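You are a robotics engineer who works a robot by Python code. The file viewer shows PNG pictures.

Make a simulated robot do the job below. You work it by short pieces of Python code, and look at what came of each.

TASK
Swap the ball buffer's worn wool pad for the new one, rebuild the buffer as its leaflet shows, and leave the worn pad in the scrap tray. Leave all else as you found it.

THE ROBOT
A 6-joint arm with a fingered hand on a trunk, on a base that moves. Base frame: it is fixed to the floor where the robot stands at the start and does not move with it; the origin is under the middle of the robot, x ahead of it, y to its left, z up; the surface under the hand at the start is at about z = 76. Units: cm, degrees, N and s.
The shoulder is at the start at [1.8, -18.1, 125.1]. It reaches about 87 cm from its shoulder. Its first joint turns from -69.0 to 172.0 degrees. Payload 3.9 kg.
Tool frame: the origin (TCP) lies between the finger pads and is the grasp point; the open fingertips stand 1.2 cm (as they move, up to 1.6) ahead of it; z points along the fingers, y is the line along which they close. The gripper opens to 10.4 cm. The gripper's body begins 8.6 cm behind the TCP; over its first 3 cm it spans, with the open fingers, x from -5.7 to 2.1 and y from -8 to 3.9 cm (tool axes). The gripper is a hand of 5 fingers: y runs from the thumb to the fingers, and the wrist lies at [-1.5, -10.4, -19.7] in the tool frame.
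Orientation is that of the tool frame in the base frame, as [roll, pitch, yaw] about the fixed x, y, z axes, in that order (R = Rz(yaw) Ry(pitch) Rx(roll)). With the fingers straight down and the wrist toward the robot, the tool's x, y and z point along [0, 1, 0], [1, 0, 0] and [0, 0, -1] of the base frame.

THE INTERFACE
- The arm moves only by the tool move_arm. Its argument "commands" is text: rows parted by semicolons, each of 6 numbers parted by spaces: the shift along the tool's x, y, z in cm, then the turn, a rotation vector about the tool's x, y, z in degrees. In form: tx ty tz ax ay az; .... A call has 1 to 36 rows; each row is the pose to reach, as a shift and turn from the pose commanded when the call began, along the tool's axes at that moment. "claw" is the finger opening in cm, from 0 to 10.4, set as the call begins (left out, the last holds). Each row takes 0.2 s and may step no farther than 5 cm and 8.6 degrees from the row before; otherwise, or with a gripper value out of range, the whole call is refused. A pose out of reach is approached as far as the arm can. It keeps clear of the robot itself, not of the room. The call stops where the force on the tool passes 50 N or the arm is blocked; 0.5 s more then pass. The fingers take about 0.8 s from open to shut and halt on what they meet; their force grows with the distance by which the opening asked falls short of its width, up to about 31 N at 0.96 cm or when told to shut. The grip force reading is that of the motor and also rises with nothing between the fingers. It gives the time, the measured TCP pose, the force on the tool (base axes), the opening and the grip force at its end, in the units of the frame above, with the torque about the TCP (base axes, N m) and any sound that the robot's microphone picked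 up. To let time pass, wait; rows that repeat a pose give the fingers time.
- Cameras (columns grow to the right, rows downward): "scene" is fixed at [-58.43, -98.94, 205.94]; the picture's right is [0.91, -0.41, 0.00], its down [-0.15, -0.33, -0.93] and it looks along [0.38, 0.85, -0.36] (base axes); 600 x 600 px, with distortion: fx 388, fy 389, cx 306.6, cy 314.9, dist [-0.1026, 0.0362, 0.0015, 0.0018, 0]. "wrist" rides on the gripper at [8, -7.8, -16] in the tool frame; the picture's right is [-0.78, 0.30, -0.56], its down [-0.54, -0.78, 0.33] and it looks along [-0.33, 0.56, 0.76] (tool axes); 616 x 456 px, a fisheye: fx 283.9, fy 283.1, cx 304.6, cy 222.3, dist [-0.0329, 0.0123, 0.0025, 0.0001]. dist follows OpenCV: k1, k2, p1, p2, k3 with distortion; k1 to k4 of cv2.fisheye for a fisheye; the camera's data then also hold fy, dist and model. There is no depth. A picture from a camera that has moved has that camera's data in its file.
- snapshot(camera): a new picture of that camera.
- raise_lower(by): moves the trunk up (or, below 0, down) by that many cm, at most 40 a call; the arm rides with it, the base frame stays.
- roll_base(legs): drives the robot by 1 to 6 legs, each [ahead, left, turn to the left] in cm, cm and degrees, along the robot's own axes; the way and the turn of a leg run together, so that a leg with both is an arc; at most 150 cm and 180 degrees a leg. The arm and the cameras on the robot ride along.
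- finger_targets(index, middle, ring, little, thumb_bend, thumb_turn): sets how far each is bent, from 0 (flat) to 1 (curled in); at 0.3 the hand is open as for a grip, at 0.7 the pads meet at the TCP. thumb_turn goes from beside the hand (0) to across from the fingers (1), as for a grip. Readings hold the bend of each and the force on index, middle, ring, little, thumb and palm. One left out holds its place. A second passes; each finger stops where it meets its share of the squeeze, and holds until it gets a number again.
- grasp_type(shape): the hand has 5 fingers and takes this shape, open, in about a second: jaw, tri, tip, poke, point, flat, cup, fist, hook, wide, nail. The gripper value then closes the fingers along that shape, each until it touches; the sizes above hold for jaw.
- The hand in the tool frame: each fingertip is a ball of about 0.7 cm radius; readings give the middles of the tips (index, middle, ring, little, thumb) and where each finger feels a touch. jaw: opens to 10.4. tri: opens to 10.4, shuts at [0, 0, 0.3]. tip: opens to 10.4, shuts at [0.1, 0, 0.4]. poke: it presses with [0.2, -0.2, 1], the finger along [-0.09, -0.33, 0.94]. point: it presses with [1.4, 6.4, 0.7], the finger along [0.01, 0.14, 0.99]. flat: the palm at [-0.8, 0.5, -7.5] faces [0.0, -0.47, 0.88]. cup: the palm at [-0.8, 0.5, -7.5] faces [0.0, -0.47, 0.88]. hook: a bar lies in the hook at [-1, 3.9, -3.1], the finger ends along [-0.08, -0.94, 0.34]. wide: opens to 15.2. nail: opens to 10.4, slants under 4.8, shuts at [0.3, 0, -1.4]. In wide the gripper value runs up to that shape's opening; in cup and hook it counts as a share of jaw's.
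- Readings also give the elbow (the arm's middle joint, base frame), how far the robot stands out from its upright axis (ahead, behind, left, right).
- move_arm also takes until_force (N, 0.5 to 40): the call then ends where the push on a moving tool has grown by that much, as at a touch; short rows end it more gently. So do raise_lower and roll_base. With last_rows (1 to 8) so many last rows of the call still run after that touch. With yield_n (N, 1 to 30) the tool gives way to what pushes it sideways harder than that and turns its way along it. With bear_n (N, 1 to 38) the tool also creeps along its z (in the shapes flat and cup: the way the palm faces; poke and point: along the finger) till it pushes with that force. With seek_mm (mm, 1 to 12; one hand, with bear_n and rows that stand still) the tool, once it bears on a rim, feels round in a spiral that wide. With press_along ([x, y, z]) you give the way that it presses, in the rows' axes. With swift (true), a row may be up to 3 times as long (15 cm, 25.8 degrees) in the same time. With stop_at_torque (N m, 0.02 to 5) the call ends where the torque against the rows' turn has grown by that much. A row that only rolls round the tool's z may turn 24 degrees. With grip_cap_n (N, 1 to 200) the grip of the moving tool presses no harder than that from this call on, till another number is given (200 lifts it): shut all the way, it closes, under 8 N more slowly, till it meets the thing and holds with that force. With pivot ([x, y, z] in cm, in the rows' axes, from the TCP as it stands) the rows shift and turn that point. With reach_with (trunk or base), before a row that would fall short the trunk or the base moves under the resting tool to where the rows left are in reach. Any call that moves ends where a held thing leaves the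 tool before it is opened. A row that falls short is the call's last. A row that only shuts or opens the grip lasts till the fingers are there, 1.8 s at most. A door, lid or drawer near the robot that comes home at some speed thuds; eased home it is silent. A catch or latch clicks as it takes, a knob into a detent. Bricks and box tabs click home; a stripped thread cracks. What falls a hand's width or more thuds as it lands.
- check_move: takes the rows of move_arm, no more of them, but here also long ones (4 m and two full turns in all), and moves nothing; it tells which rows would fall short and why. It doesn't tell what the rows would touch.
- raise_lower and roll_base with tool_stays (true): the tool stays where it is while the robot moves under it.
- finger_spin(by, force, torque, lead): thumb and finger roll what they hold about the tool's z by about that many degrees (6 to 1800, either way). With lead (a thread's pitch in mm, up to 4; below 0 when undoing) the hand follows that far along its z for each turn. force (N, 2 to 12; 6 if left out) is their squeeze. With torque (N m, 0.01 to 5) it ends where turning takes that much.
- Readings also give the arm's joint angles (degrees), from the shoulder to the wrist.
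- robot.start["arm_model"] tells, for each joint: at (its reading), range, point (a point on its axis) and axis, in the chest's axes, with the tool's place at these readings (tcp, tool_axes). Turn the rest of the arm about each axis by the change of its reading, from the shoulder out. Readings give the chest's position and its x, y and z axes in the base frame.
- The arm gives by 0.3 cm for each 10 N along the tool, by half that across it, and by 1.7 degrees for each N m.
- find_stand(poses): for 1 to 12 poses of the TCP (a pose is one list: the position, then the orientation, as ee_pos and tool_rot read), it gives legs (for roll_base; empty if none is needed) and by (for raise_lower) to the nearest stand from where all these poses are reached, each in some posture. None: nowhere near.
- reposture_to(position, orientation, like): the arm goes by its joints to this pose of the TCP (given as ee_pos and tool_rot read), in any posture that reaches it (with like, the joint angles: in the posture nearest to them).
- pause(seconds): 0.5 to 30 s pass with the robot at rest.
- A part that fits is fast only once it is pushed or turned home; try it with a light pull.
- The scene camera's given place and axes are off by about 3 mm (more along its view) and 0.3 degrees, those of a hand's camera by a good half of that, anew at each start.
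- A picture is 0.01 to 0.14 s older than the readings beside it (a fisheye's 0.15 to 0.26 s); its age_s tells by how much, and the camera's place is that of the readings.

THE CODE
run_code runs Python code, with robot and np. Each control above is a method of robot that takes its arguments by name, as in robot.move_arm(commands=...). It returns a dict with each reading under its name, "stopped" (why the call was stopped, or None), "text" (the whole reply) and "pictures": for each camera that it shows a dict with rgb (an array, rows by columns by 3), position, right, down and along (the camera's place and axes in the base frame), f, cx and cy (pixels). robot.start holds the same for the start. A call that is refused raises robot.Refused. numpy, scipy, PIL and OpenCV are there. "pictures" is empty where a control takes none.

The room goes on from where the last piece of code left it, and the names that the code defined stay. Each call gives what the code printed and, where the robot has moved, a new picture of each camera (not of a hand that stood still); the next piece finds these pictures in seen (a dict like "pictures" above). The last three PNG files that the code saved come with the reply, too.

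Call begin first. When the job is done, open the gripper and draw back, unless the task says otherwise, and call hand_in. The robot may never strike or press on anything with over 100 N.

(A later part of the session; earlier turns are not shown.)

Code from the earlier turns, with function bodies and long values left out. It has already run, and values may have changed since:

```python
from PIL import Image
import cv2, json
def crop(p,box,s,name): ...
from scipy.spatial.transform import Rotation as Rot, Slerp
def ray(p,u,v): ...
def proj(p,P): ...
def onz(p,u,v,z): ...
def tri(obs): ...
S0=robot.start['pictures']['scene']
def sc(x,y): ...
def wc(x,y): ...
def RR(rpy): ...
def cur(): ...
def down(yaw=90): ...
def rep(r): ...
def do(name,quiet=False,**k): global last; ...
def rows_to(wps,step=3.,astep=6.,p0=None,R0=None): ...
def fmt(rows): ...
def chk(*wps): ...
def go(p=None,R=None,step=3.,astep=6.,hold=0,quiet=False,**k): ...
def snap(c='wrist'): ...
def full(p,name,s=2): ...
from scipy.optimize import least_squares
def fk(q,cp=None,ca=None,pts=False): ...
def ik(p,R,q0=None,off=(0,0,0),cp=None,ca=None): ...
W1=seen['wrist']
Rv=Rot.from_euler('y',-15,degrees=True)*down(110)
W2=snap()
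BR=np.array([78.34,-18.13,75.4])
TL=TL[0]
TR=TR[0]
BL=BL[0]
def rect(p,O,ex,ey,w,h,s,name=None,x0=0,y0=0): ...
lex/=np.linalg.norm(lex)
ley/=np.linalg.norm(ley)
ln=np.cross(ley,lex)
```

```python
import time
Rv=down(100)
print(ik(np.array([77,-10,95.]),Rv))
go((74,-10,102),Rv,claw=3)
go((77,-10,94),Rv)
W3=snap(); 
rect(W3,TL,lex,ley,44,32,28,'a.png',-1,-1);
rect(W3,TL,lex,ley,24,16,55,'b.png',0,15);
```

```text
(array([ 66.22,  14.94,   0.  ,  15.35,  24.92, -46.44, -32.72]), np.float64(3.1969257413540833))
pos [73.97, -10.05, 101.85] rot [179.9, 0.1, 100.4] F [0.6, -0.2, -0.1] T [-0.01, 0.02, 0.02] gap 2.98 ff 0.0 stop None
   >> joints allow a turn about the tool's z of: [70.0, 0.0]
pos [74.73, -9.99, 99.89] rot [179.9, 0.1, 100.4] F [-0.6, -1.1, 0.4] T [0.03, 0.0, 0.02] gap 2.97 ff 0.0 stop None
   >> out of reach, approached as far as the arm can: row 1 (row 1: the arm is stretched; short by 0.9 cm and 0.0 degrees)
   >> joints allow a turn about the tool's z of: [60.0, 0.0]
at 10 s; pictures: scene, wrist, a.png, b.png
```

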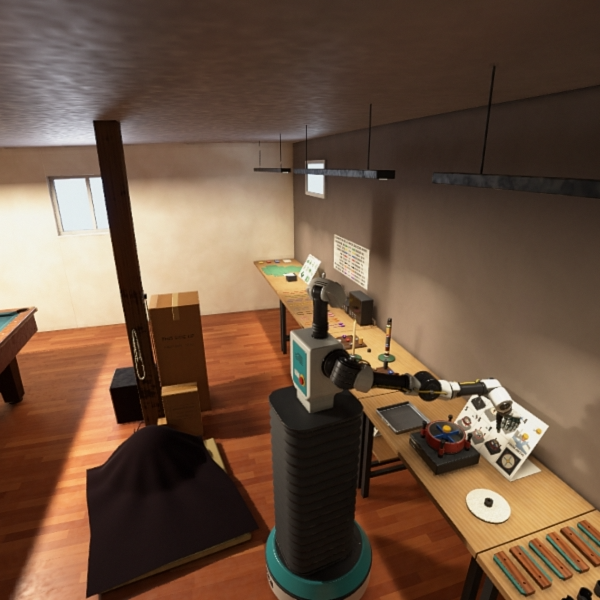

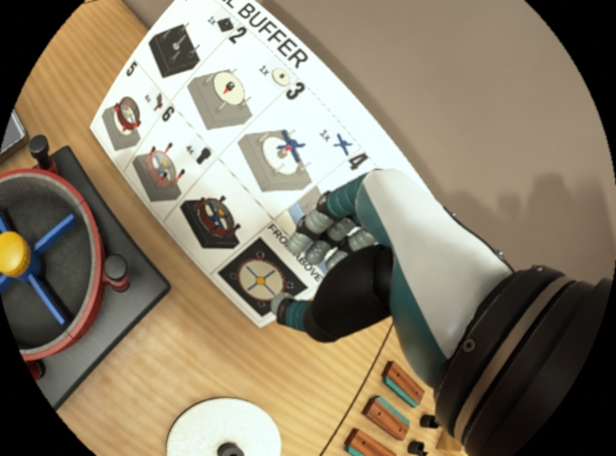

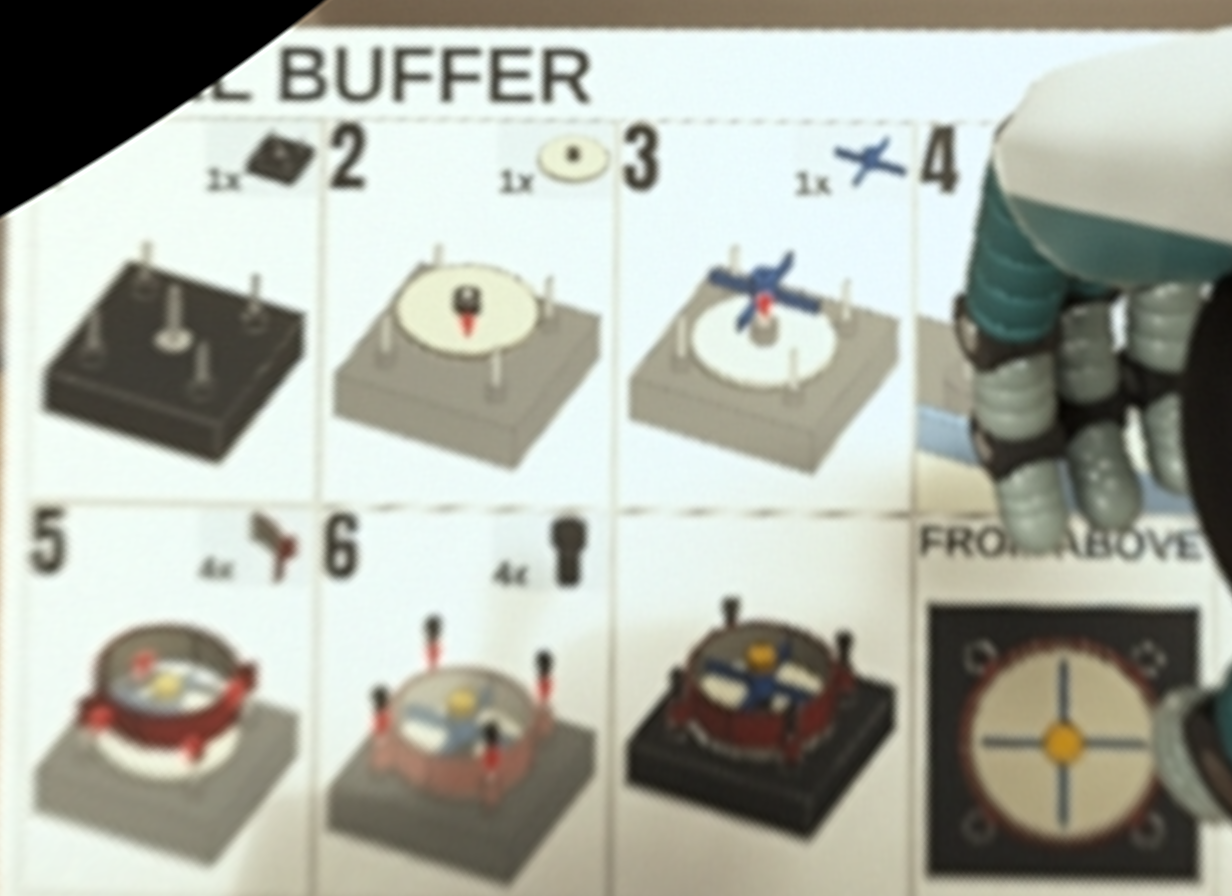

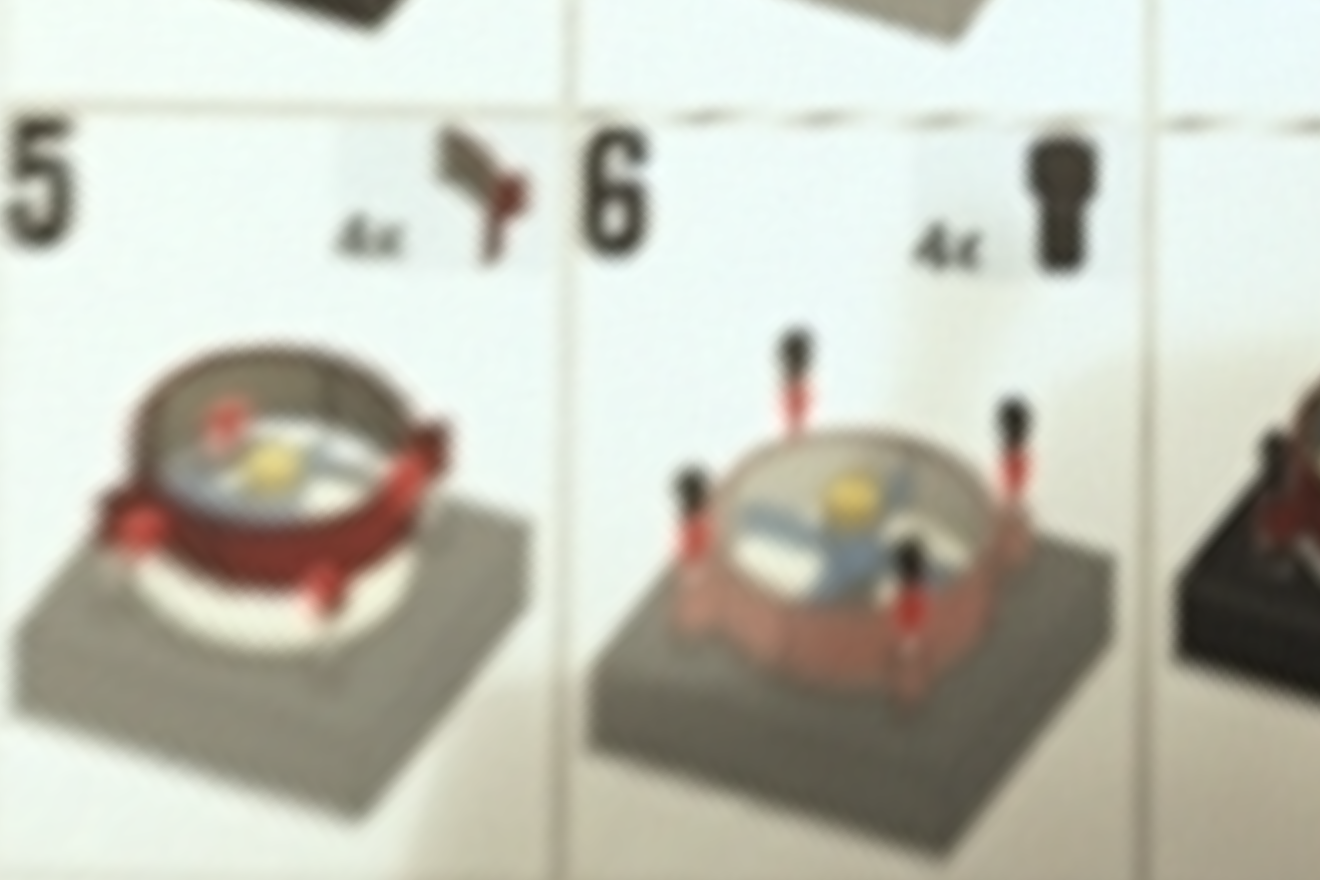

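```python
views={}
def look(name,p,R,**k):
    r=go(p,R,hold=1,**k); do('pause',seconds=0.5,quiet=True); views[name]=snap(); views[name]['tcp']=cur(); return views[name]
go((68,-5,102),down(95))
look('v1',(62,-4,98),down(90))
look('v2',(52,-2,97),down(90))
look('v3',(54,8,98),down(60))
for n in ['v1','v2','v3']: crop(views[n],(0,0,400,400),2.5,n+'.png')
```

```text
pos [67.71, -4.81, 102.29] rot [-179.8, -0.1, 94.7] F [0.3, 0.4, -0.1] T [0.02, 0.0, 0.0] gap 2.97 ff 0.0 stop None
   >> joints allow a turn about the tool's z of: [100.0, -50.0]
pos [62.13, -4.15, 97.85] rot [-180.0, -0.2, 89.9] F [-0.1, -0.7, 0.1] T [0.01, 0.01, 0.01] gap 2.97 ff 0.0 stop None
   >> joints allow a turn about the tool's z of: [120.0, -80.0]
   >> mean force: [-0.16, 0.01, -0.29]
pos [52.02, -1.97, 96.95] rot [-180.0, -0.2, 89.9] F [-0.2, 0.2, 0.0] T [0.04, -0.04, 0.0] gap 2.97 ff 0.2 stop None
   >> joints allow a turn about the tool's z of: [110.0, -90.0]
   >> mean force: [0.2, -0.25, 0.1]
pos [53.63, 5.38, 97.57] rot [179.8, 0.0, 67.6] F [-0.3, 0.8, -0.4] T [0.03, -0.01, -0.02] gap 2.97 ff 0.0 stop None
   >> out of reach, approached as far as the arm can: row 4 (row 4: the arm would meet the robot's body; short by 0.5 cm and 2.0 degrees)
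   >> joints allow a turn about the tool's z of: [0.0, -110.0]
   >> mean force: [0.31, -0.32, -0.24]
at 18 s; pictures: scene, wrist, v1.png, v2.png, v3.png
```

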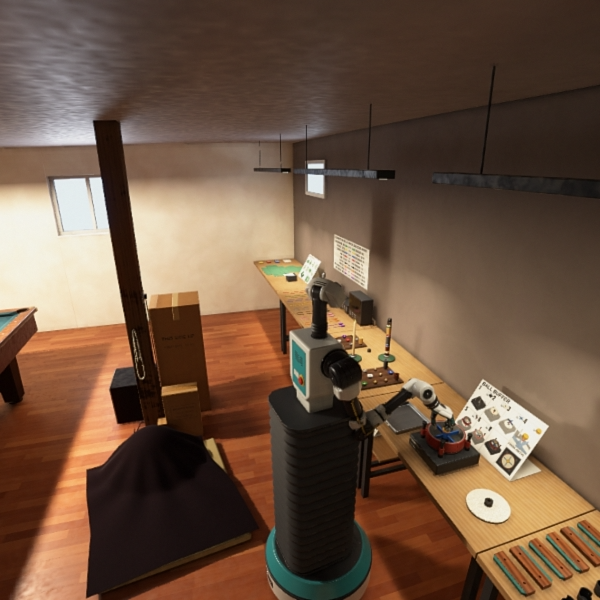

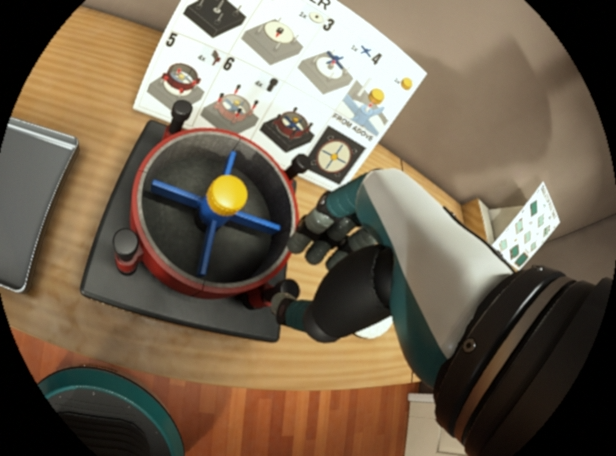

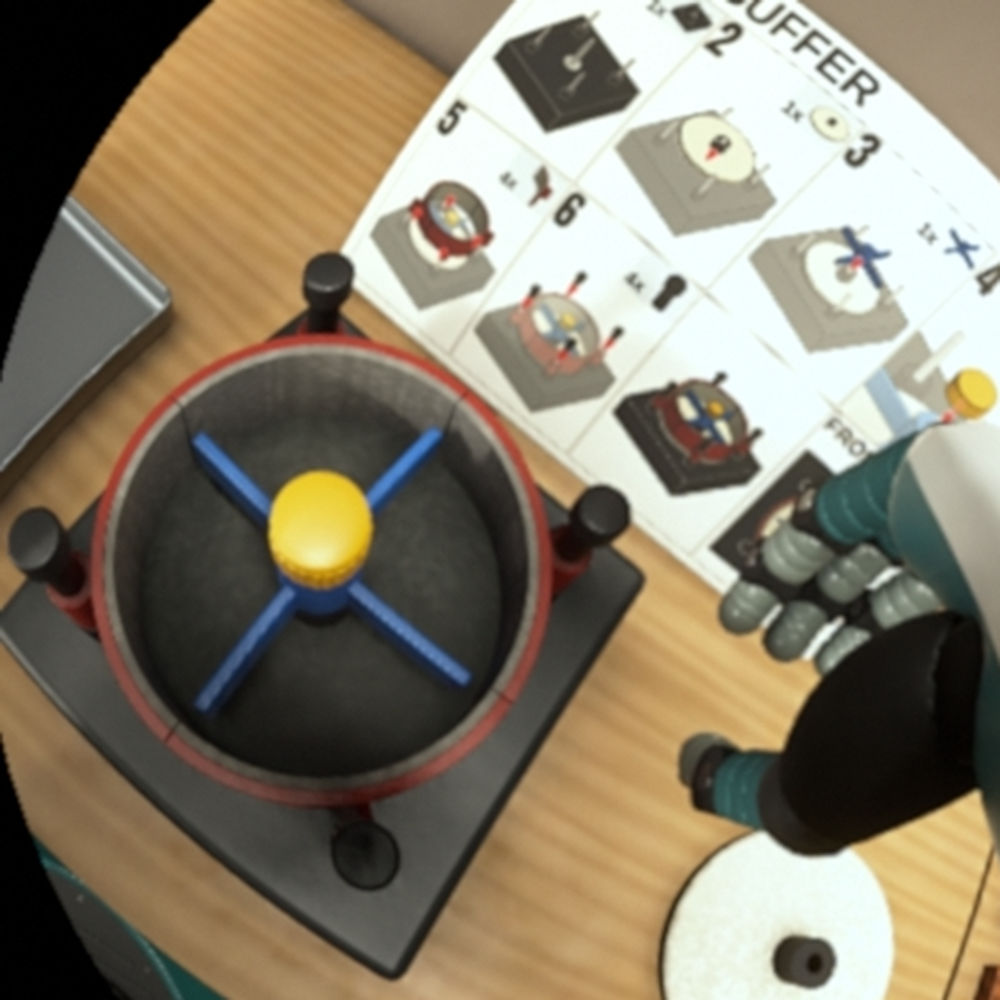

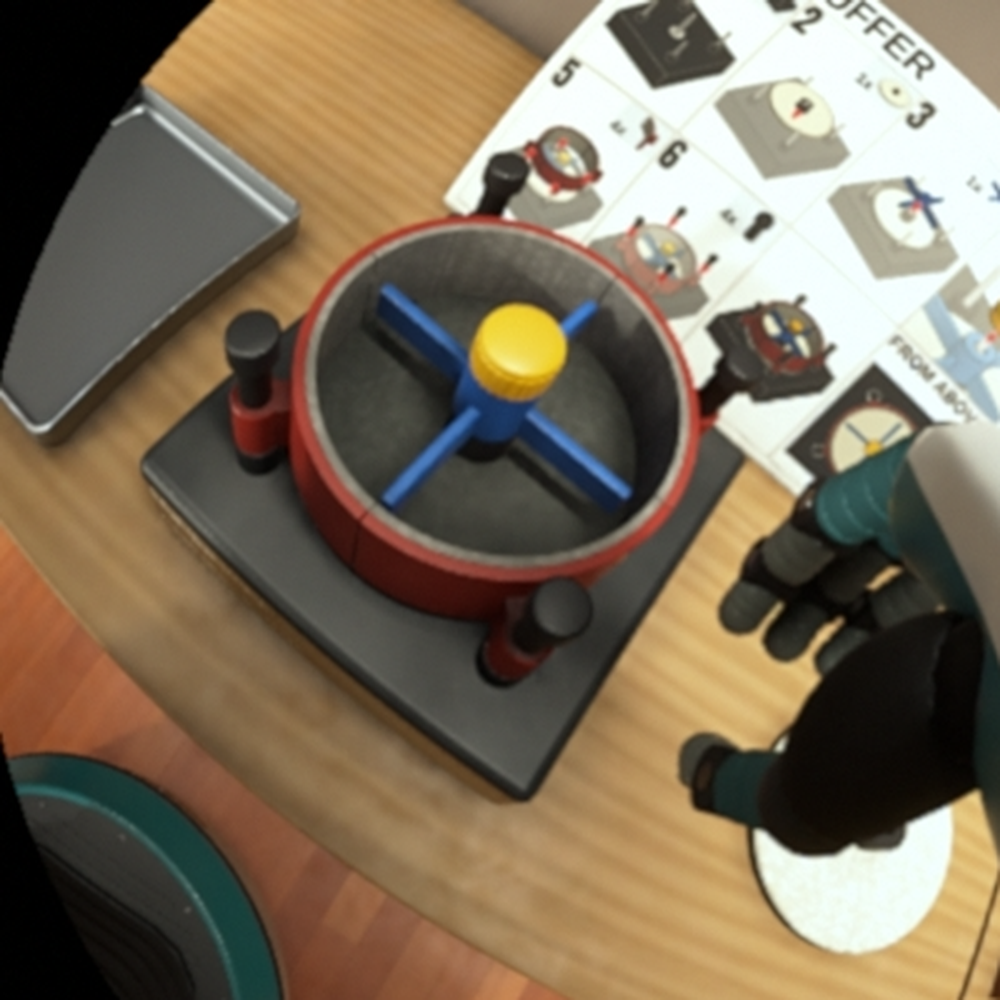

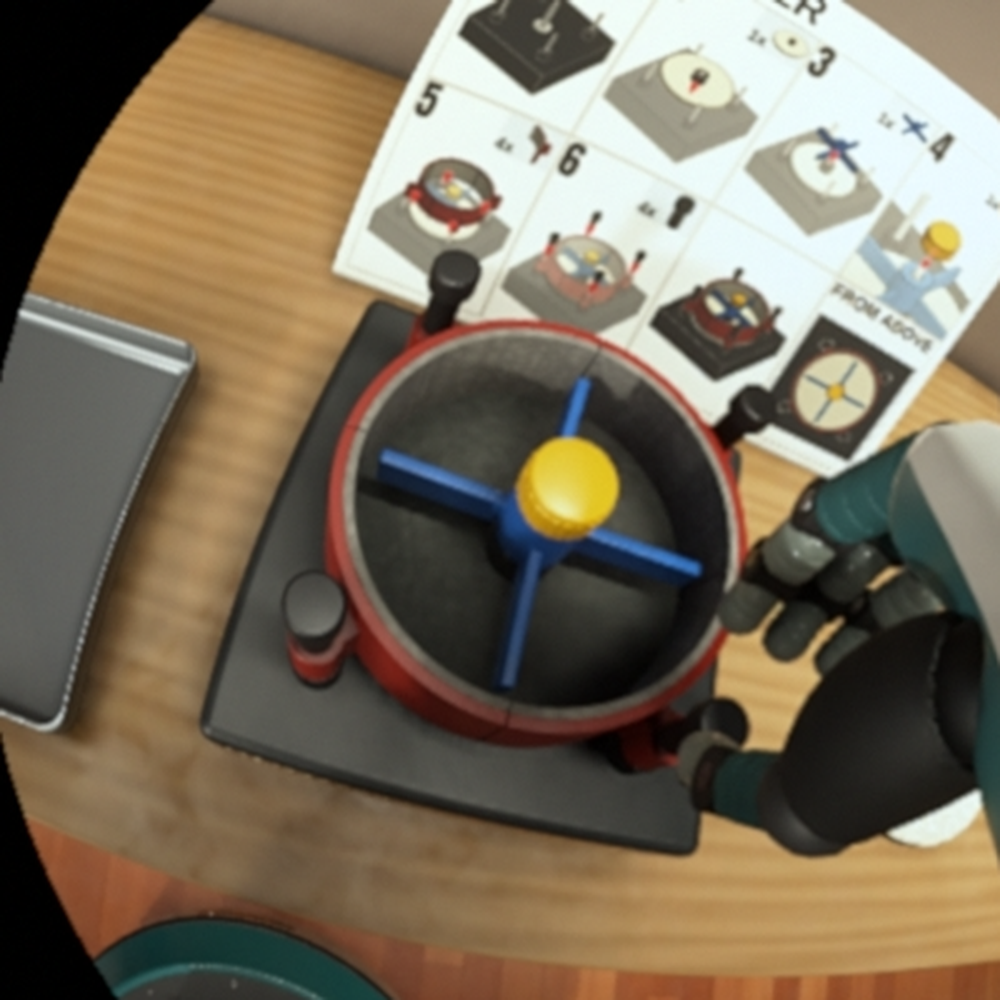

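```python
go((56,2,98),down(90))
look('v4',(62,4,98),down(125))
look('v5',(67,10,98),down(155))
look('v6',(56,-2,97),down(130))
look('v7',(46,-4,97),down(115))
for n in ['v4','v5','v7']: crop(views[n],(0,56,400,456) if n!='v7' else (0,0,400,400),2.5,n+'.png')
```

```text
pos [56.0, 2.01, 98.08] rot [-179.8, 0.1, 89.8] F [0.1, -0.2, -0.7] T [-0.02, 0.0, -0.03] gap 2.97 ff 0.0 stop None
   >> joints allow a turn about the tool's z of: [110.0, -90.0]
pos [62.02, 3.96, 97.95] rot [-179.9, 0.3, 124.9] F [0.4, -0.3, -0.6] T [-0.01, 0.0, -0.04] gap 2.97 ff 0.0 stop None
   >> joints allow a turn about the tool's z of: [160.0, -70.0]
   >> mean force: [0.02, -0.29, -0.2]
pos [67.01, 10.04, 97.94] rot [180.0, -0.1, 155.2] F [0.5, -0.9, 0.4] T [0.02, 0.01, 0.01] gap 2.97 ff 0.1 stop None
   >> joints allow a turn about the tool's z of: [160.0, -20.0]
   >> mean force: [-0.03, 0.34, -0.16]
pos [55.84, -1.96, 97.09] rot [179.7, -0.1, 130.3] F [0.1, -0.3, -0.6] T [0.0, -0.02, 0.0] gap 2.97 ff 0.2 stop None
   >> joints allow a turn about the tool's z of: [150.0, -50.0]
   >> mean force: [-0.22, -0.04, -0.1]
pos [46.1, -3.89, 97.1] rot [179.9, 0.2, 114.7] F [-0.1, 0.2, 0.1] T [0.0, 0.01, -0.01] gap 2.97 ff 0.0 stop None
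   >> joints allow a turn about the tool's z of: [120.0, -70.0]
   >> mean force: [-0.15, -0.24, -0.04]
at 29 s; pictures: scene, wrist, v4.png, v5.png, v7.png
```

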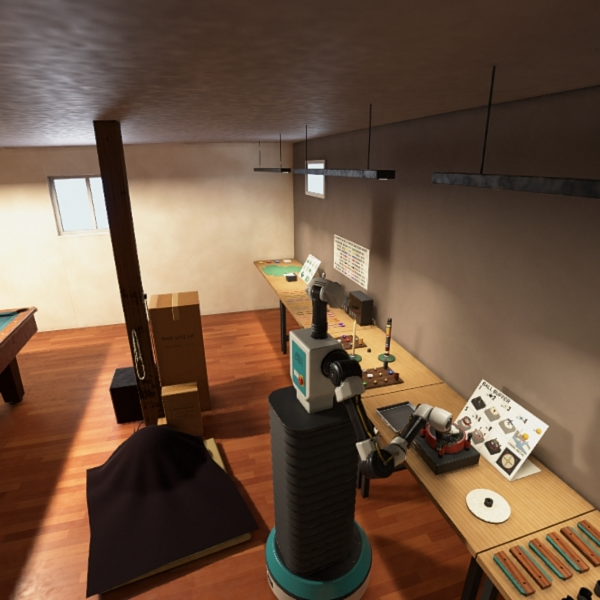

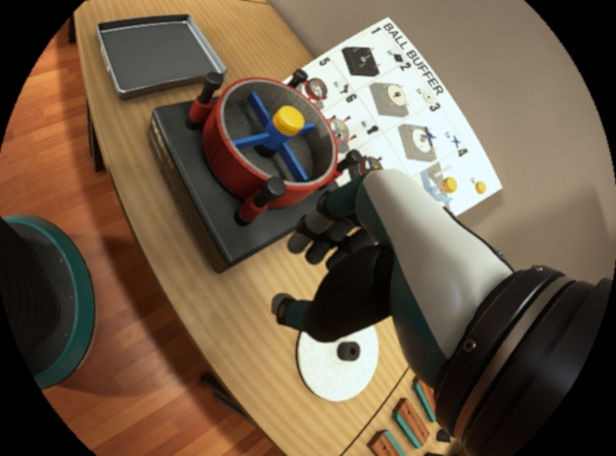

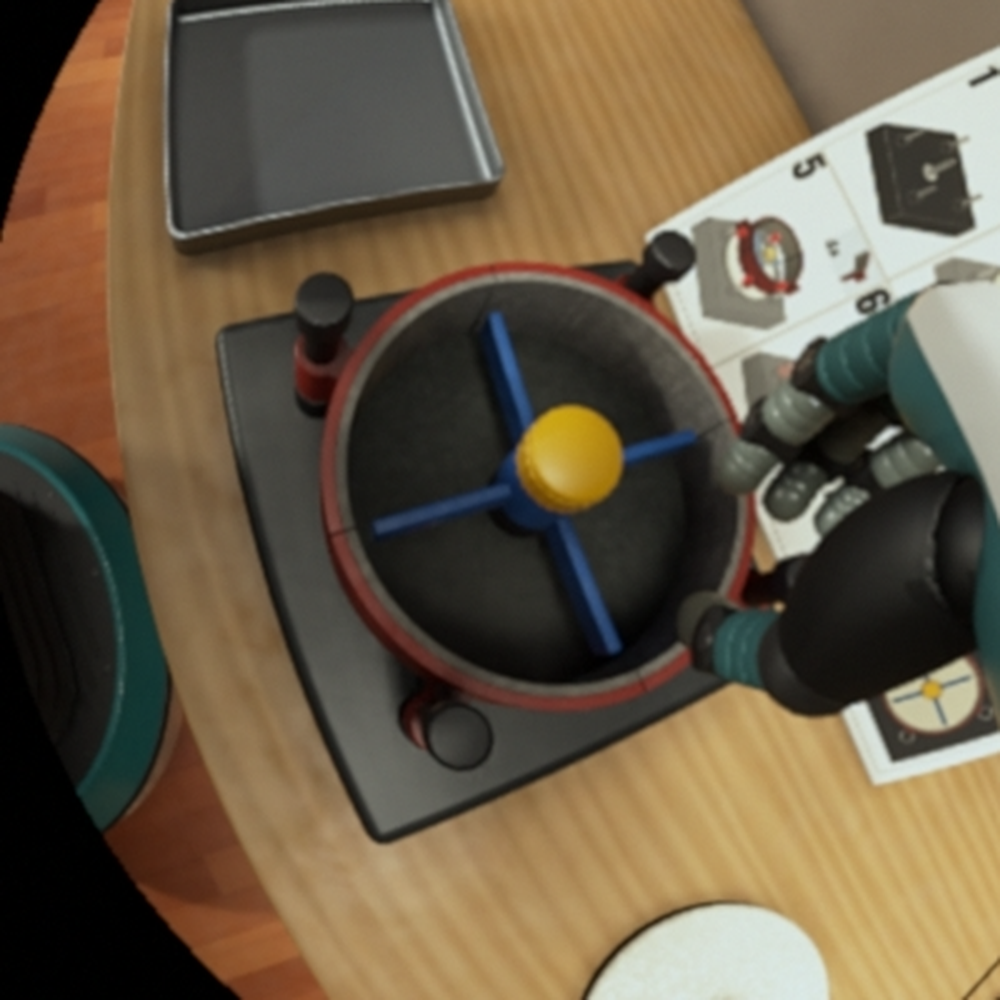

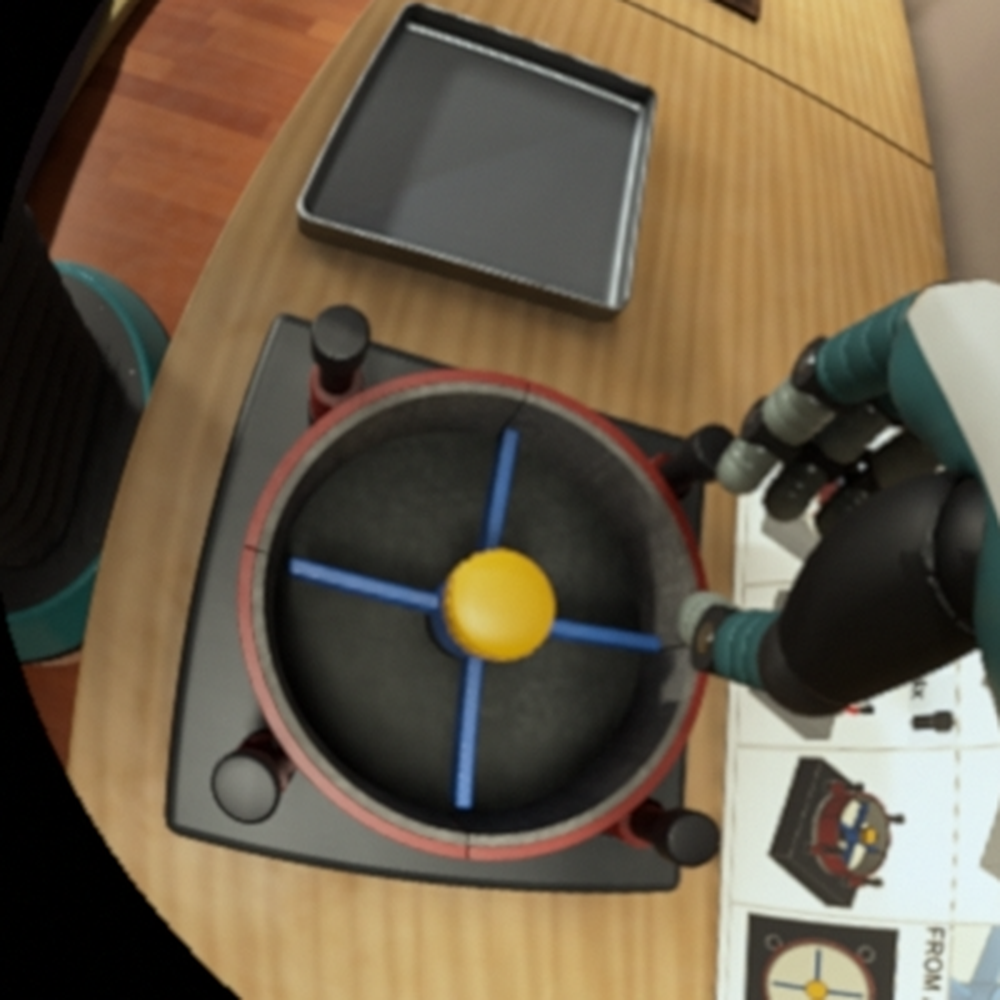

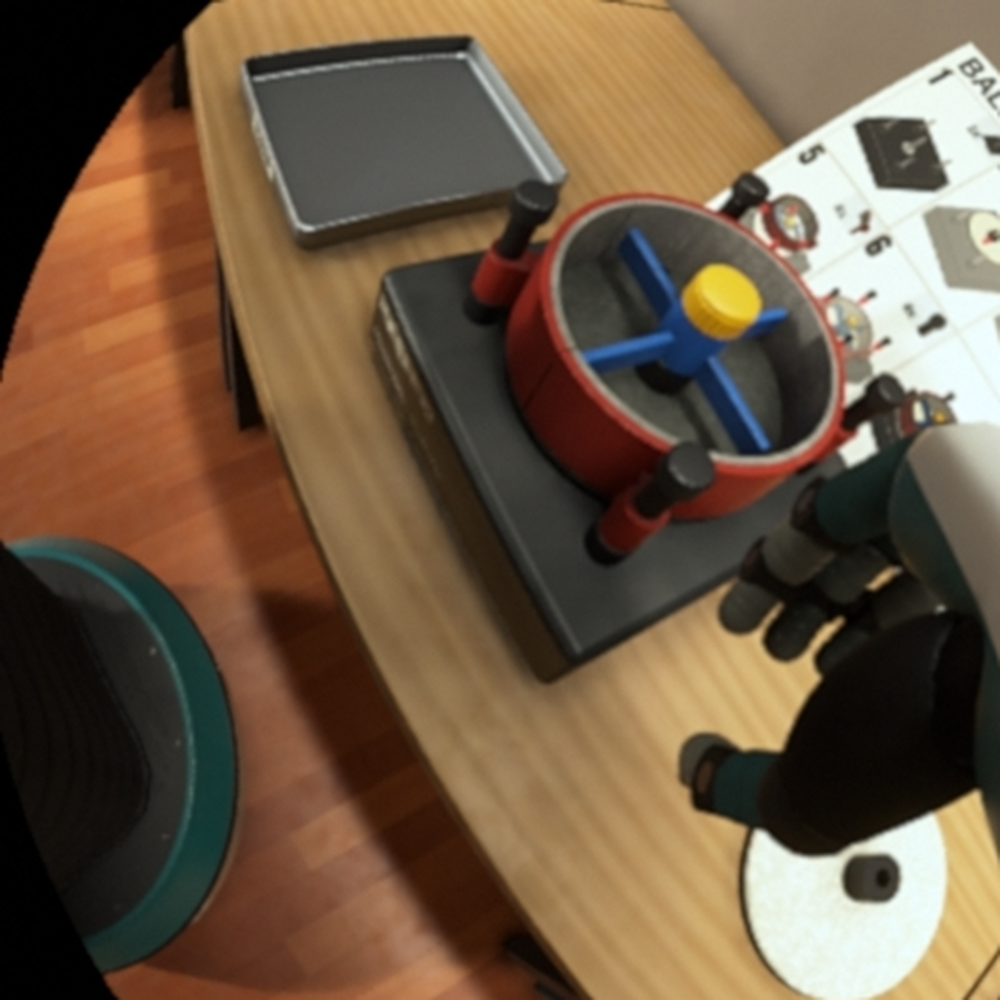

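```python
def vc(x,y,oy=0): return (x/2.5-.3,y/2.5-.3+oy)
V=views
cFL=tri([(V['v2'],*vc(142,465)),(V['v3'],*vc(203,727)),(V['v4'],*vc(218,332,56)),(V['v5'],*vc(278,315,56)),(V['v7'],*vc(385,272))]);print(cFL)
cFR=tri([(V['v1'],*vc(397,975)),(V['v2'],*vc(525,793)),(V['v3'],*vc(693,851)),(V['v4'],*vc(381,840,56)),(V['v5'],*vc(168,828,56)),(V['v7'],*vc(577,660))]);print(cFR)
ex=cFR[0]-cFL[0];ex/=np.linalg.norm(ex)
a=rect(W1,cFL[0],ex,np.array([0,0,-1.]),24,8,45,None,-1,-1); b=rect(V['v7'],cFL[0],ex,np.array([0,0,-1.]),24,8,45,None,-1,-1)
Image.fromarray(np.vstack([a,b])).save('a.png')
go((52,-18,97),down(100))
look('p1',(58,-28,86),down(100))
crop(views['p1'],(100,120,330,350),4.5,'b.png')
```

```text
(array([51.6 , 22.03, 82.86]), [array([-0.8,  0.4]), array([0.9, 3.1]), array([ 0.6, -1.3]), array([ 1.5, -0.1]), array([0.8, 0.1])])
(array([48.84, -0.89, 82.85]), [array([0.3, 1.6]), array([0.5, 2.4]), array([0.8, 0.6]), array([-0.7, -1. ]), array([ 2.9, -1.2]), array([ 0.6, -1.2])])
pos [51.82, -18.01, 96.92] rot [-180.0, -0.1, 100.1] F [0.1, 0.2, 0.6] T [-0.05, -0.02, 0.0] gap 2.97 ff 0.2 stop None
   >> joints allow a turn about the tool's z of: [140.0, -90.0]
pos [58.08, -27.92, 86.27] rot [-179.6, 0.1, 99.8] F [0.4, 0.1, -0.2] T [0.03, 0.03, -0.04] gap 2.97 ff 0.1 stop None
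   >> out of reach, approached as far as the arm can: row 6 (row 6: the arm is stretched; short by 0.7 cm and 0.0 degrees)
   >> joints allow a turn about the tool's z of: [0.0, 0.0]
   >> mean force: [0.02, 0.18, 0.0]
at 33 s; pictures: scene, wrist, a.png, b.png
```

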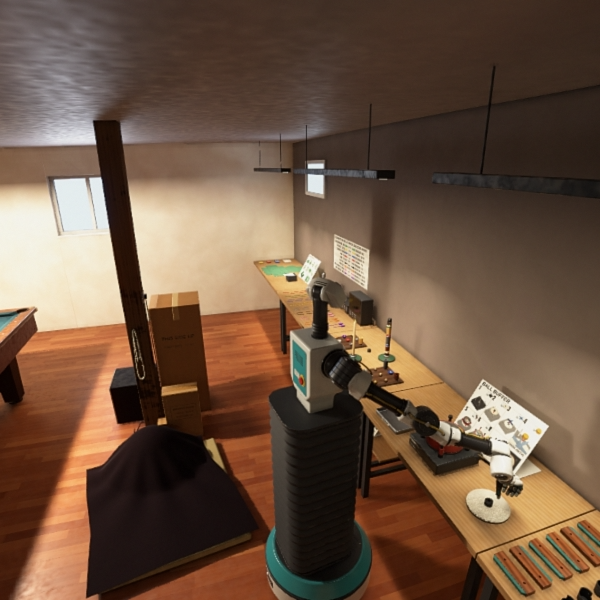

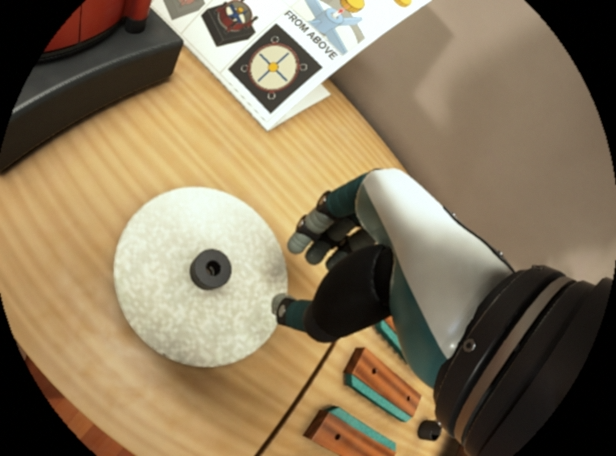

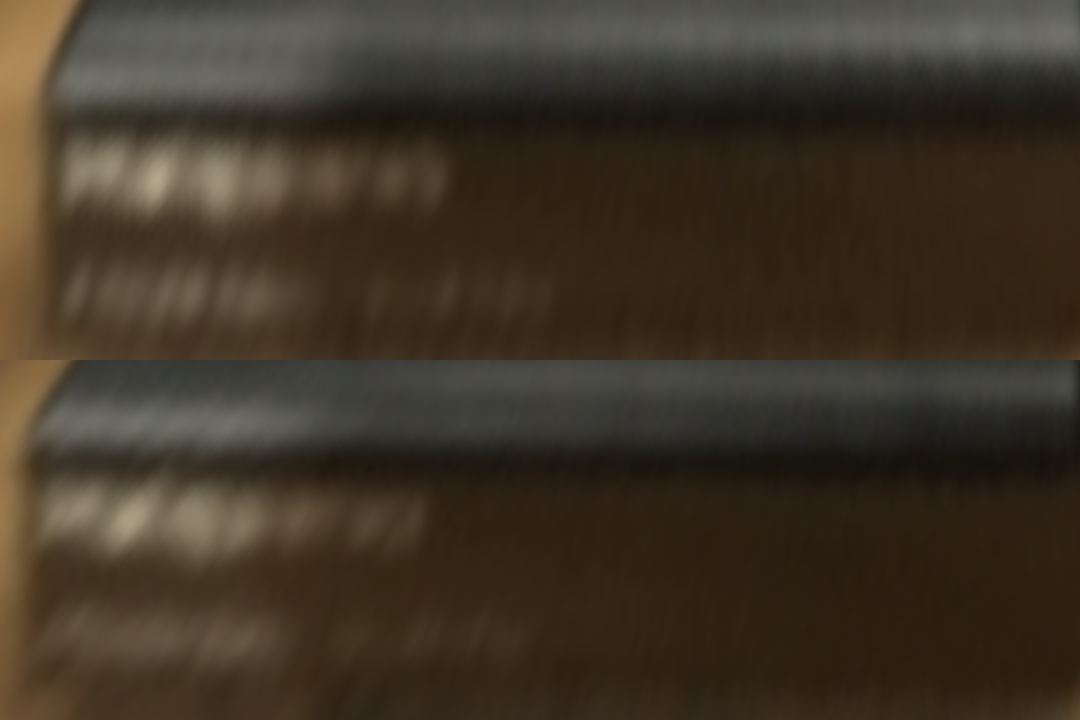

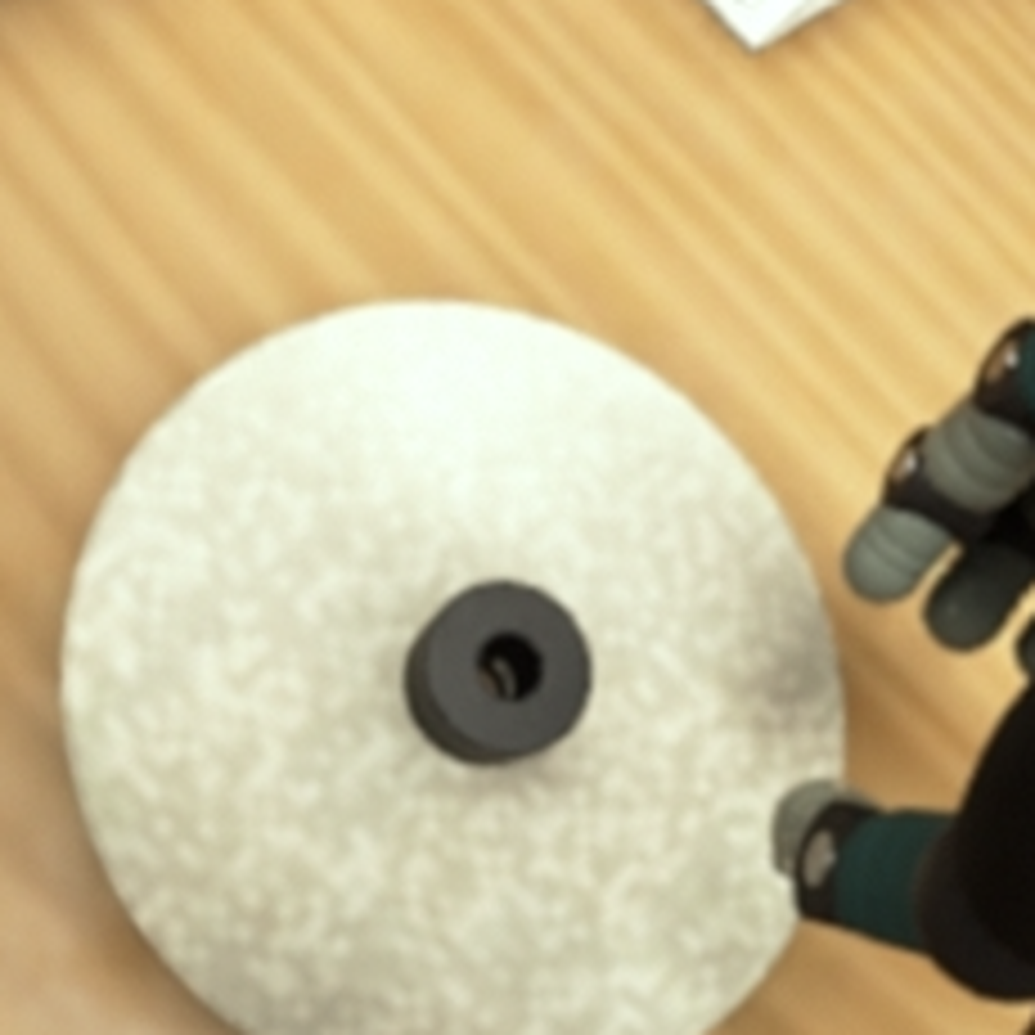

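```python
go((54,-20,96),down(100))
views['W1']=W1;views['W2']=W2;views['W3']=W3
# nominal camera in the tool frame
def camtool(p):
    P,R=p['tcp'];Ri=R.inv()
    return Ri.apply(p['position']-P),np.array([Ri.apply(p[k]) for k in('right','down','along')])
cs=[camtool(views[k]) for k in views if 'tcp' in views[k]]
for c in cs[:3]: print(c[0].round(3).tolist(),c[1].round(4).tolist())
C0=np.mean([c[0] for c in cs],0);A0=Rot.from_matrix(np.mean([c[1] for c in cs],0).T)
# hand mask
hm=np.zeros((456,616),np.uint8)
cv2.fillPoly(hm,[np.array([(280,245),(300,200),(350,170),(395,162),(520,260),(616,260),(616,456),(430,456),(400,340),(310,350),(245,375),(245,340),(265,290),(300,285)])],1)
yy,xx=np.mgrid[:456,:616];hm[np.hypot(xx-304.6,yy-222.3)>300]=1
s=14
def rectm(p):
    g=cv2.cvtColor(rect(p,TL,lex,ley,42,30,s),cv2.COLOR_RGB2GRAY).astype(np.float32)
    q=dict(p);q['rgb']=(1-hm)*255;m=rect(q,TL,lex,ley,42,30,s)>250
    return g,m
RM={k:rectm(v) for k,v in views.items()}
obs=[]
pid=0
for ref in ['W3','v3']:
  g0,m0=RM[ref]
  pts=cv2.goodFeaturesToTrack(g0,70,0.03,22,mask=cv2.erode(m0.astype(np.uint8),np.ones((45,45),np.uint8),borderValue=0),blockSize=13)[:,0].astype(int)
  for x,y in pts:
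    T=g0[y-16:y+17,x-16:x+17];o=[]
    for k,(g,m) in RM.items():
        if y<27 or x<27 or y+28>g.shape[0] or x+28>g.shape[1] or not m[y-20:y+21,x-20:x+21].all(): continue
        c=cv2.matchTemplate(g[y-26:y+27,x-26:x+27],T,cv2.TM_CCOEFF_NORMED);j,i=np.unravel_index(c.argmax(),c.shape)
        if c[j,i]<0.9 or not(0<i<20 and 0<j<20):continue
        dx=.5*(c[j,i-1]-c[j,i+1])/(c[j,i-1]-2*c[j,i]+c[j,i+1]);dy=.5*(c[j-1,i]-c[j+1,i])/(c[j-1,i]-2*c[j,i]+c[j+1,i])
        P=TL+lex*(x+i-10+dx+.5)/s+ley*(y+j-10+dy+.5)/s
        o.append((k,proj(views[k],P)[0]))
    if len(o)>=4: obs.append(o)
print(len(obs),{k:sum(k==a for o in obs for a,b in o) for k in views})
res={k:[] for k in views}
for o in obs:
    X,e=tri([(views[k],*uv) for k,uv in o])
    for (k,_),ee in zip(o,e):res[k].append(ee)
for k in res: 
    if res[k]: print(k,np.mean(res[k],0),np.std(res[k],0))
```

```text
pos [53.62, -19.61, 96.27] rot [-179.9, 0.0, 100.1] F [0.5, 0.0, 0.7] T [-0.01, -0.01, 0.01] gap 2.97 ff 0.0 stop None
   >> joints allow a turn about the tool's z of: [160.0, -70.0]
[8.215, -7.604, -15.926] [[-0.7767, 0.2959, -0.5561], [-0.534, -0.7775, 0.3322], [-0.334, 0.555, 0.7618]]
[8.063, -7.554, -16.102] [[-0.7759, 0.2959, -0.5572], [-0.5348, -0.7769, 0.3324], [-0.3345, 0.556, 0.7609]]
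[8.113, -7.764, -16.159] [[-0.7754, 0.2962, -0.5576], [-0.5353, -0.7767, 0.3318], [-0.3349, 0.5559, 0.7609]]
103 {'v1': 92, 'v2': 73, 'v3': 74, 'v4': 32, 'v5': 16, 'v6': 45, 'v7': 66, 'p1': 0, 'W1': 85, 'W2': 79, 'W3': 62}
v1 [0.29 0.76] [0.22 0.26]
v2 [-0.45  0.85] [0.11 0.25]
v3 [-0.03  0.81] [0.54 0.4 ]
v4 [ 0.21 -0.46] [0.14 0.21]
v5 [ 0.66 -1.52] [0.64 0.38]
v6 [0.03 0.08] [0.19 0.16]
v7 [-0.3   0.18] [0.13 0.13]
W1 [ 0.22 -1.74] [0.37 0.4 ]
W2 [0.34 0.63] [0.23 0.26]
W3 [-0.09 -0.42] [0.39 0.3 ]
at 35 s; pictures: scene, wrist
```

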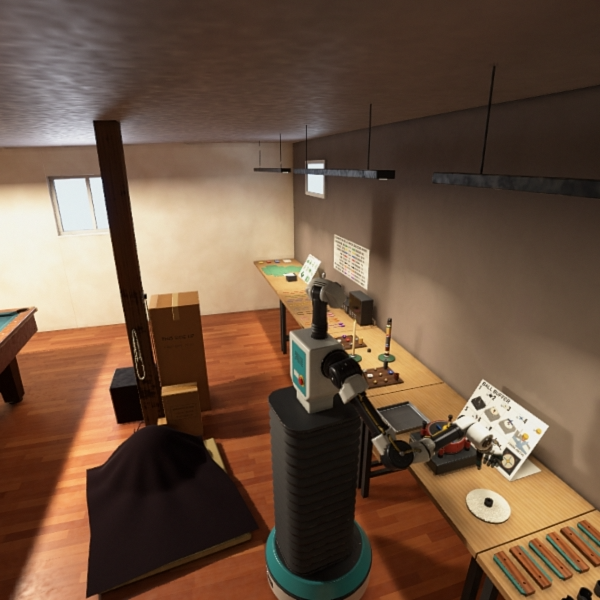

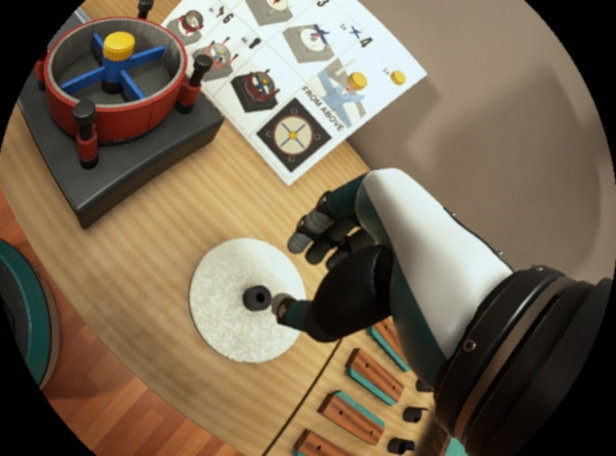

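```python
from scipy.ndimage import map_coordinates, gaussian_filter
def corr(p,h):
    M=np.array([p['right'],p['down'],p['along']]).T
    M=Rot.from_matrix(M).as_matrix()
    q=dict(p);q['position']=np.array(p['position'])+M@h[:3];M2=M@Rot.from_rotvec(np.radians(h[3:6])).as_matrix()
    q['right'],q['down'],q['along']=M2.T;return q
def circ(c,r,a): a=np.radians(a);return np.stack([c[0]+r*np.cos(a),c[1]+r*np.sin(a),c[2]+0*a],1)
def rays(p,uv):
    uv=np.atleast_2d(uv);x=(uv[:,0]-p['cx'])/p['f']; y=(uv[:,1]-p['cy'])/p['fy']; td=np.hypot(x,y); t=td; k=p['dist']
    for _ in range(8): t=td/(1+k[0]*t**2+k[1]*t**4+k[2]*t**6+k[3]*t**8)
    d=np.stack([np.sin(t)*x/td,np.sin(t)*y/td,np.cos(t)],1)
    return d@np.array([p['right'],p['down'],p['along']])
def onzs(p,uv,z):
    d=rays(p,uv);return p['position']+d*((z-p['position'][2])/d[:,2:3])
def top(p,c,z,w,s,name=None):
    # top view: x up, y left
    return rect(p,np.array([c[0]+w/2,c[1]+w/2,z]),np.array([0,-1.,0]),np.array([-1.,0,0]),w,w,s,name)
print(tri([(V['v1'],*vc(170,740)),(V['v2'],*vc(360,521)),(V['v3'],*vc(508,718)),(V['v4'],*vc(345,532,56)),(V['v5'],*vc(256,549,56))]))
print(tri([(V['v1'],*vc(507,697)),(V['v4'],*vc(644,684,56)),(V['v5'],*vc(468,846,56))]))
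print(tri([(V['v1'],*vc(178,402)),(V['v2'],*vc(376,255)),(V['v3'],*vc(354,428)),(V['v4'],*vc(493,274,56)),(V['v5'],*vc(528,389,56))]))
ims=[top(V[k],(62,9.3),89.2,28,18) for k in ['v1','v2','v3','v4','v5','v7']]
Image.fromarray(np.vstack([np.hstack(ims[:3]),np.hstack(ims[3:])])).save('a.png')
```

```text
(array([53.3 , 10.19, 89.75]), [array([ 1.1, -0.4]), array([ 1.5, -0.6]), array([0.3, 1.7]), array([-1.9, -1. ]), array([ 0.8, -0.6])])
(array([60.48,  0.79, 90.45]), [array([-0.3,  1.9]), array([ 0.3, -1.4]), array([0.9, 0.5])])
(array([62.81, 17.39, 89.89]), [array([-0.3,  0.5]), array([-2.4,  0.2]), array([1.9, 1.7]), array([ 1.4, -1.4]), array([1.6, 0.5])])
at 35 s; pictures: a.png
```

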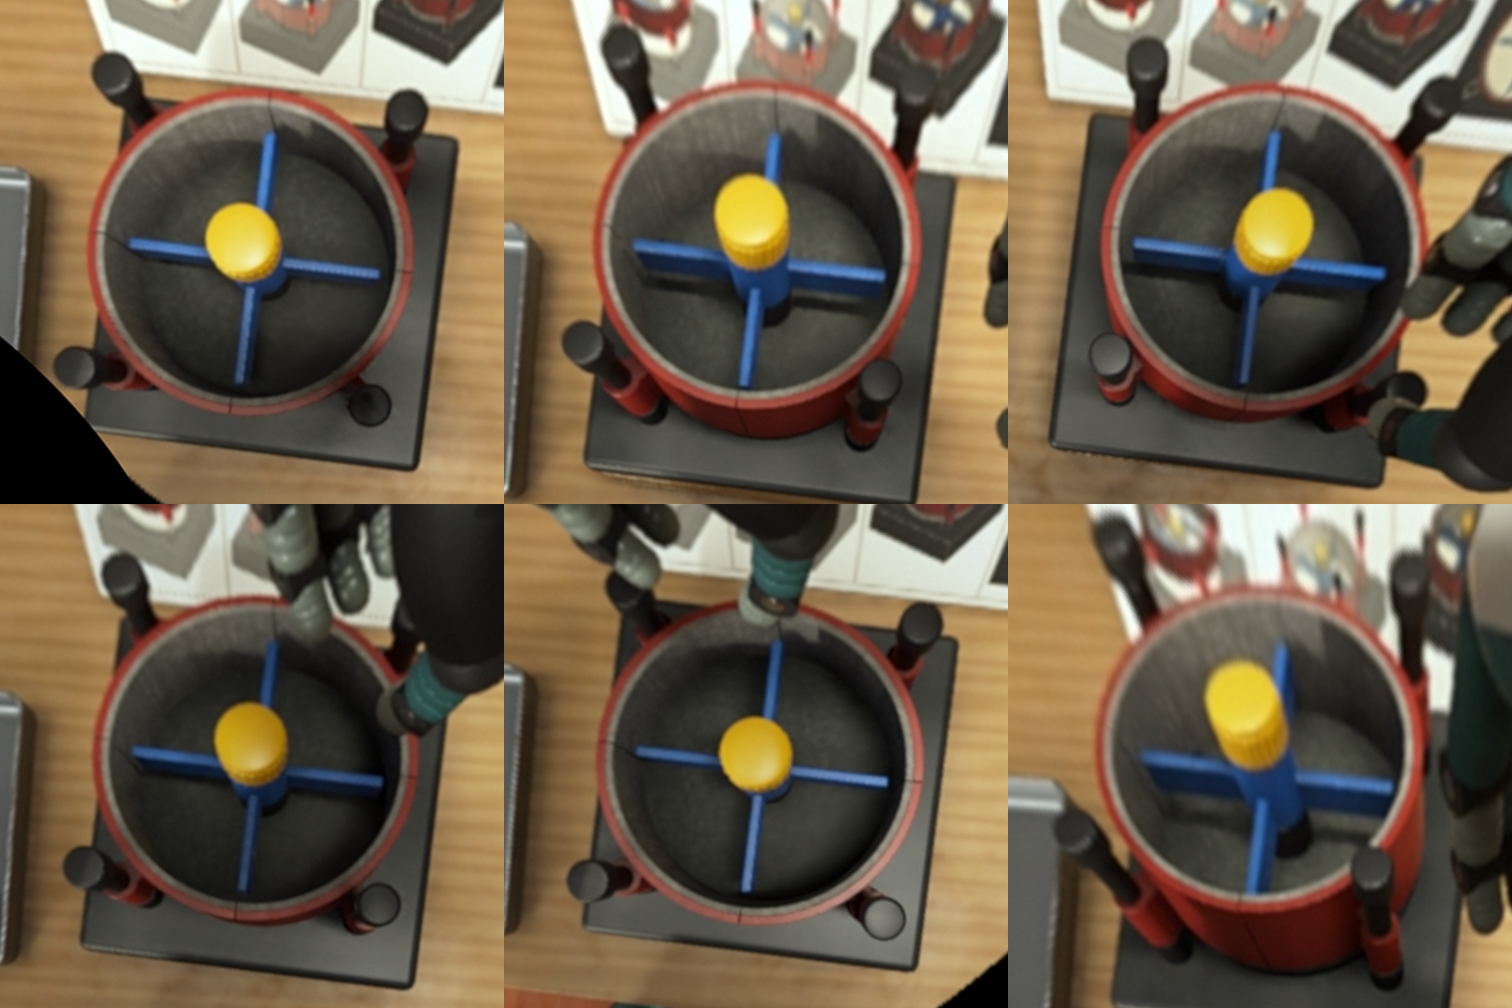

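```python
def samp(p,uv,ch=None):
    im=p['rgb'].astype(float)
    return np.stack([map_coordinates(im[...,c],[uv[:,1],uv[:,0]],order=1,mode='nearest') for c in range(3)],1)
rim={}
for k in ['v1','v2','v3','v4','v5','v6','v7','W1','W2']:
    p=views[k];o=[]
    for a in range(0,360,5):
        rr=np.arange(7.4,9.0,.02);P=np.stack([61.7+rr*np.cos(np.radians(a)),9.15+rr*np.sin(np.radians(a)),90+0*rr],1)
        uv=proj(p,P)
        if (uv<2).any() or (uv[:,1]>452).any() or hm[uv[:,1].astype(int),uv[:,0].astype(int)].any(): continue
        c=samp(p,uv);red=c[:,0]-c[:,1];g=gaussian_filter(np.gradient(red),2);i=g.argmax()
        if 5<i<len(rr)-5 and red[i:].max()>45:o.append(uv[i])
    rim[k]=np.array(o)
X0=np.array([tri([(views[k],*uv) for k,uv in o])[0] for o in obs])
ks=[k for k in views if k!='p1']
IDX={k:(np.array([i for i,o in enumerate(obs) for a,b in o if a==k]),np.array([b for o in obs for a,b in o if a==k])) for k in ks}
def resid(x,det=False):
    h=x[:6];c=x[6:9];r=x[9];out=[];D={}
    Q={k:corr(views[k],h) for k in ks}
    A=np.zeros((len(obs),3,3));b=np.zeros((len(obs),3))
    for k in ks:
        i,uv=IDX[k];d=rays(Q[k],uv);M=np.eye(3)-d[:,:,None]*d[:,None,:];A[i]+=M;b[i]+=M@Q[k]['position']
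    X=np.linalg.solve(A,b[...,None])[...,0]
    for k in ks:
        i,uv=IDX[k];e=proj(Q[k],X[i])-uv;out.append(e.ravel()*.5);D[k]=[e.mean(0),e.std(0)]
        if k in rim:
            P=onzs(Q[k],rim[k],c[2]);e=(np.hypot(P[:,0]-c[0],P[:,1]-c[1])-r);out.append(e*11)
            an=np.arctan2(P[:,1]-c[1],P[:,0]-c[0]);D[k]+=[np.linalg.lstsq(np.c_[np.cos(an),np.sin(an),1+0*an],e,rcond=None)[0]]
    out.append(h[:3]/.2);out.append(h[3:]/.2)
    return D if det else np.concatenate(out)
x0=np.r_[np.zeros(6),61.7,9.15,90,8.3]
sol=least_squares(resid,x0,loss='soft_l1',f_scale=.5);print(sol.x.round(3).tolist(),sol.cost, np.sum(resid(x0)**2)/2)
for k,v in resid(sol.x,True).items():print(k,*v)
```

```text
[0.187, 0.345, 0.134, 0.453, 0.074, 0.014, 61.833, 8.915, 89.875, 8.341] 182.0014327964597 1158.1216494455389
v1 [0.31 0.35] [0.17 0.26] [-0.01  0.04 -0.01]
v2 [-0.49  0.77] [0.08 0.16] [ 0.1  -0.    0.03]
v3 [0.07 0.48] [0.51 0.37] [0.01 0.01 0.01]
v4 [ 0.21 -0.26] [0.18 0.16] [ 0.01 -0.09 -0.03]
v5 [0.65 0.11] [0.59 0.4 ] [ 0.02  0.03 -0.01]
v6 [0.06 0.31] [0.12 0.13] [-0.04  0.01  0.  ]
v7 [-0.33  0.49] [0.1  0.11] [0.01 0.03 0.01]
W1 [ 0.14 -1.38] [0.35 0.38] [-0.45 -0.31 -0.13]
W2 [0.08 0.63] [0.18 0.25] [-0.01 -0.01  0.01]
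W3 [-0.32 -1.21] [0.37 0.26]
at 35 s; pictures: none, as the robot has not moved
```

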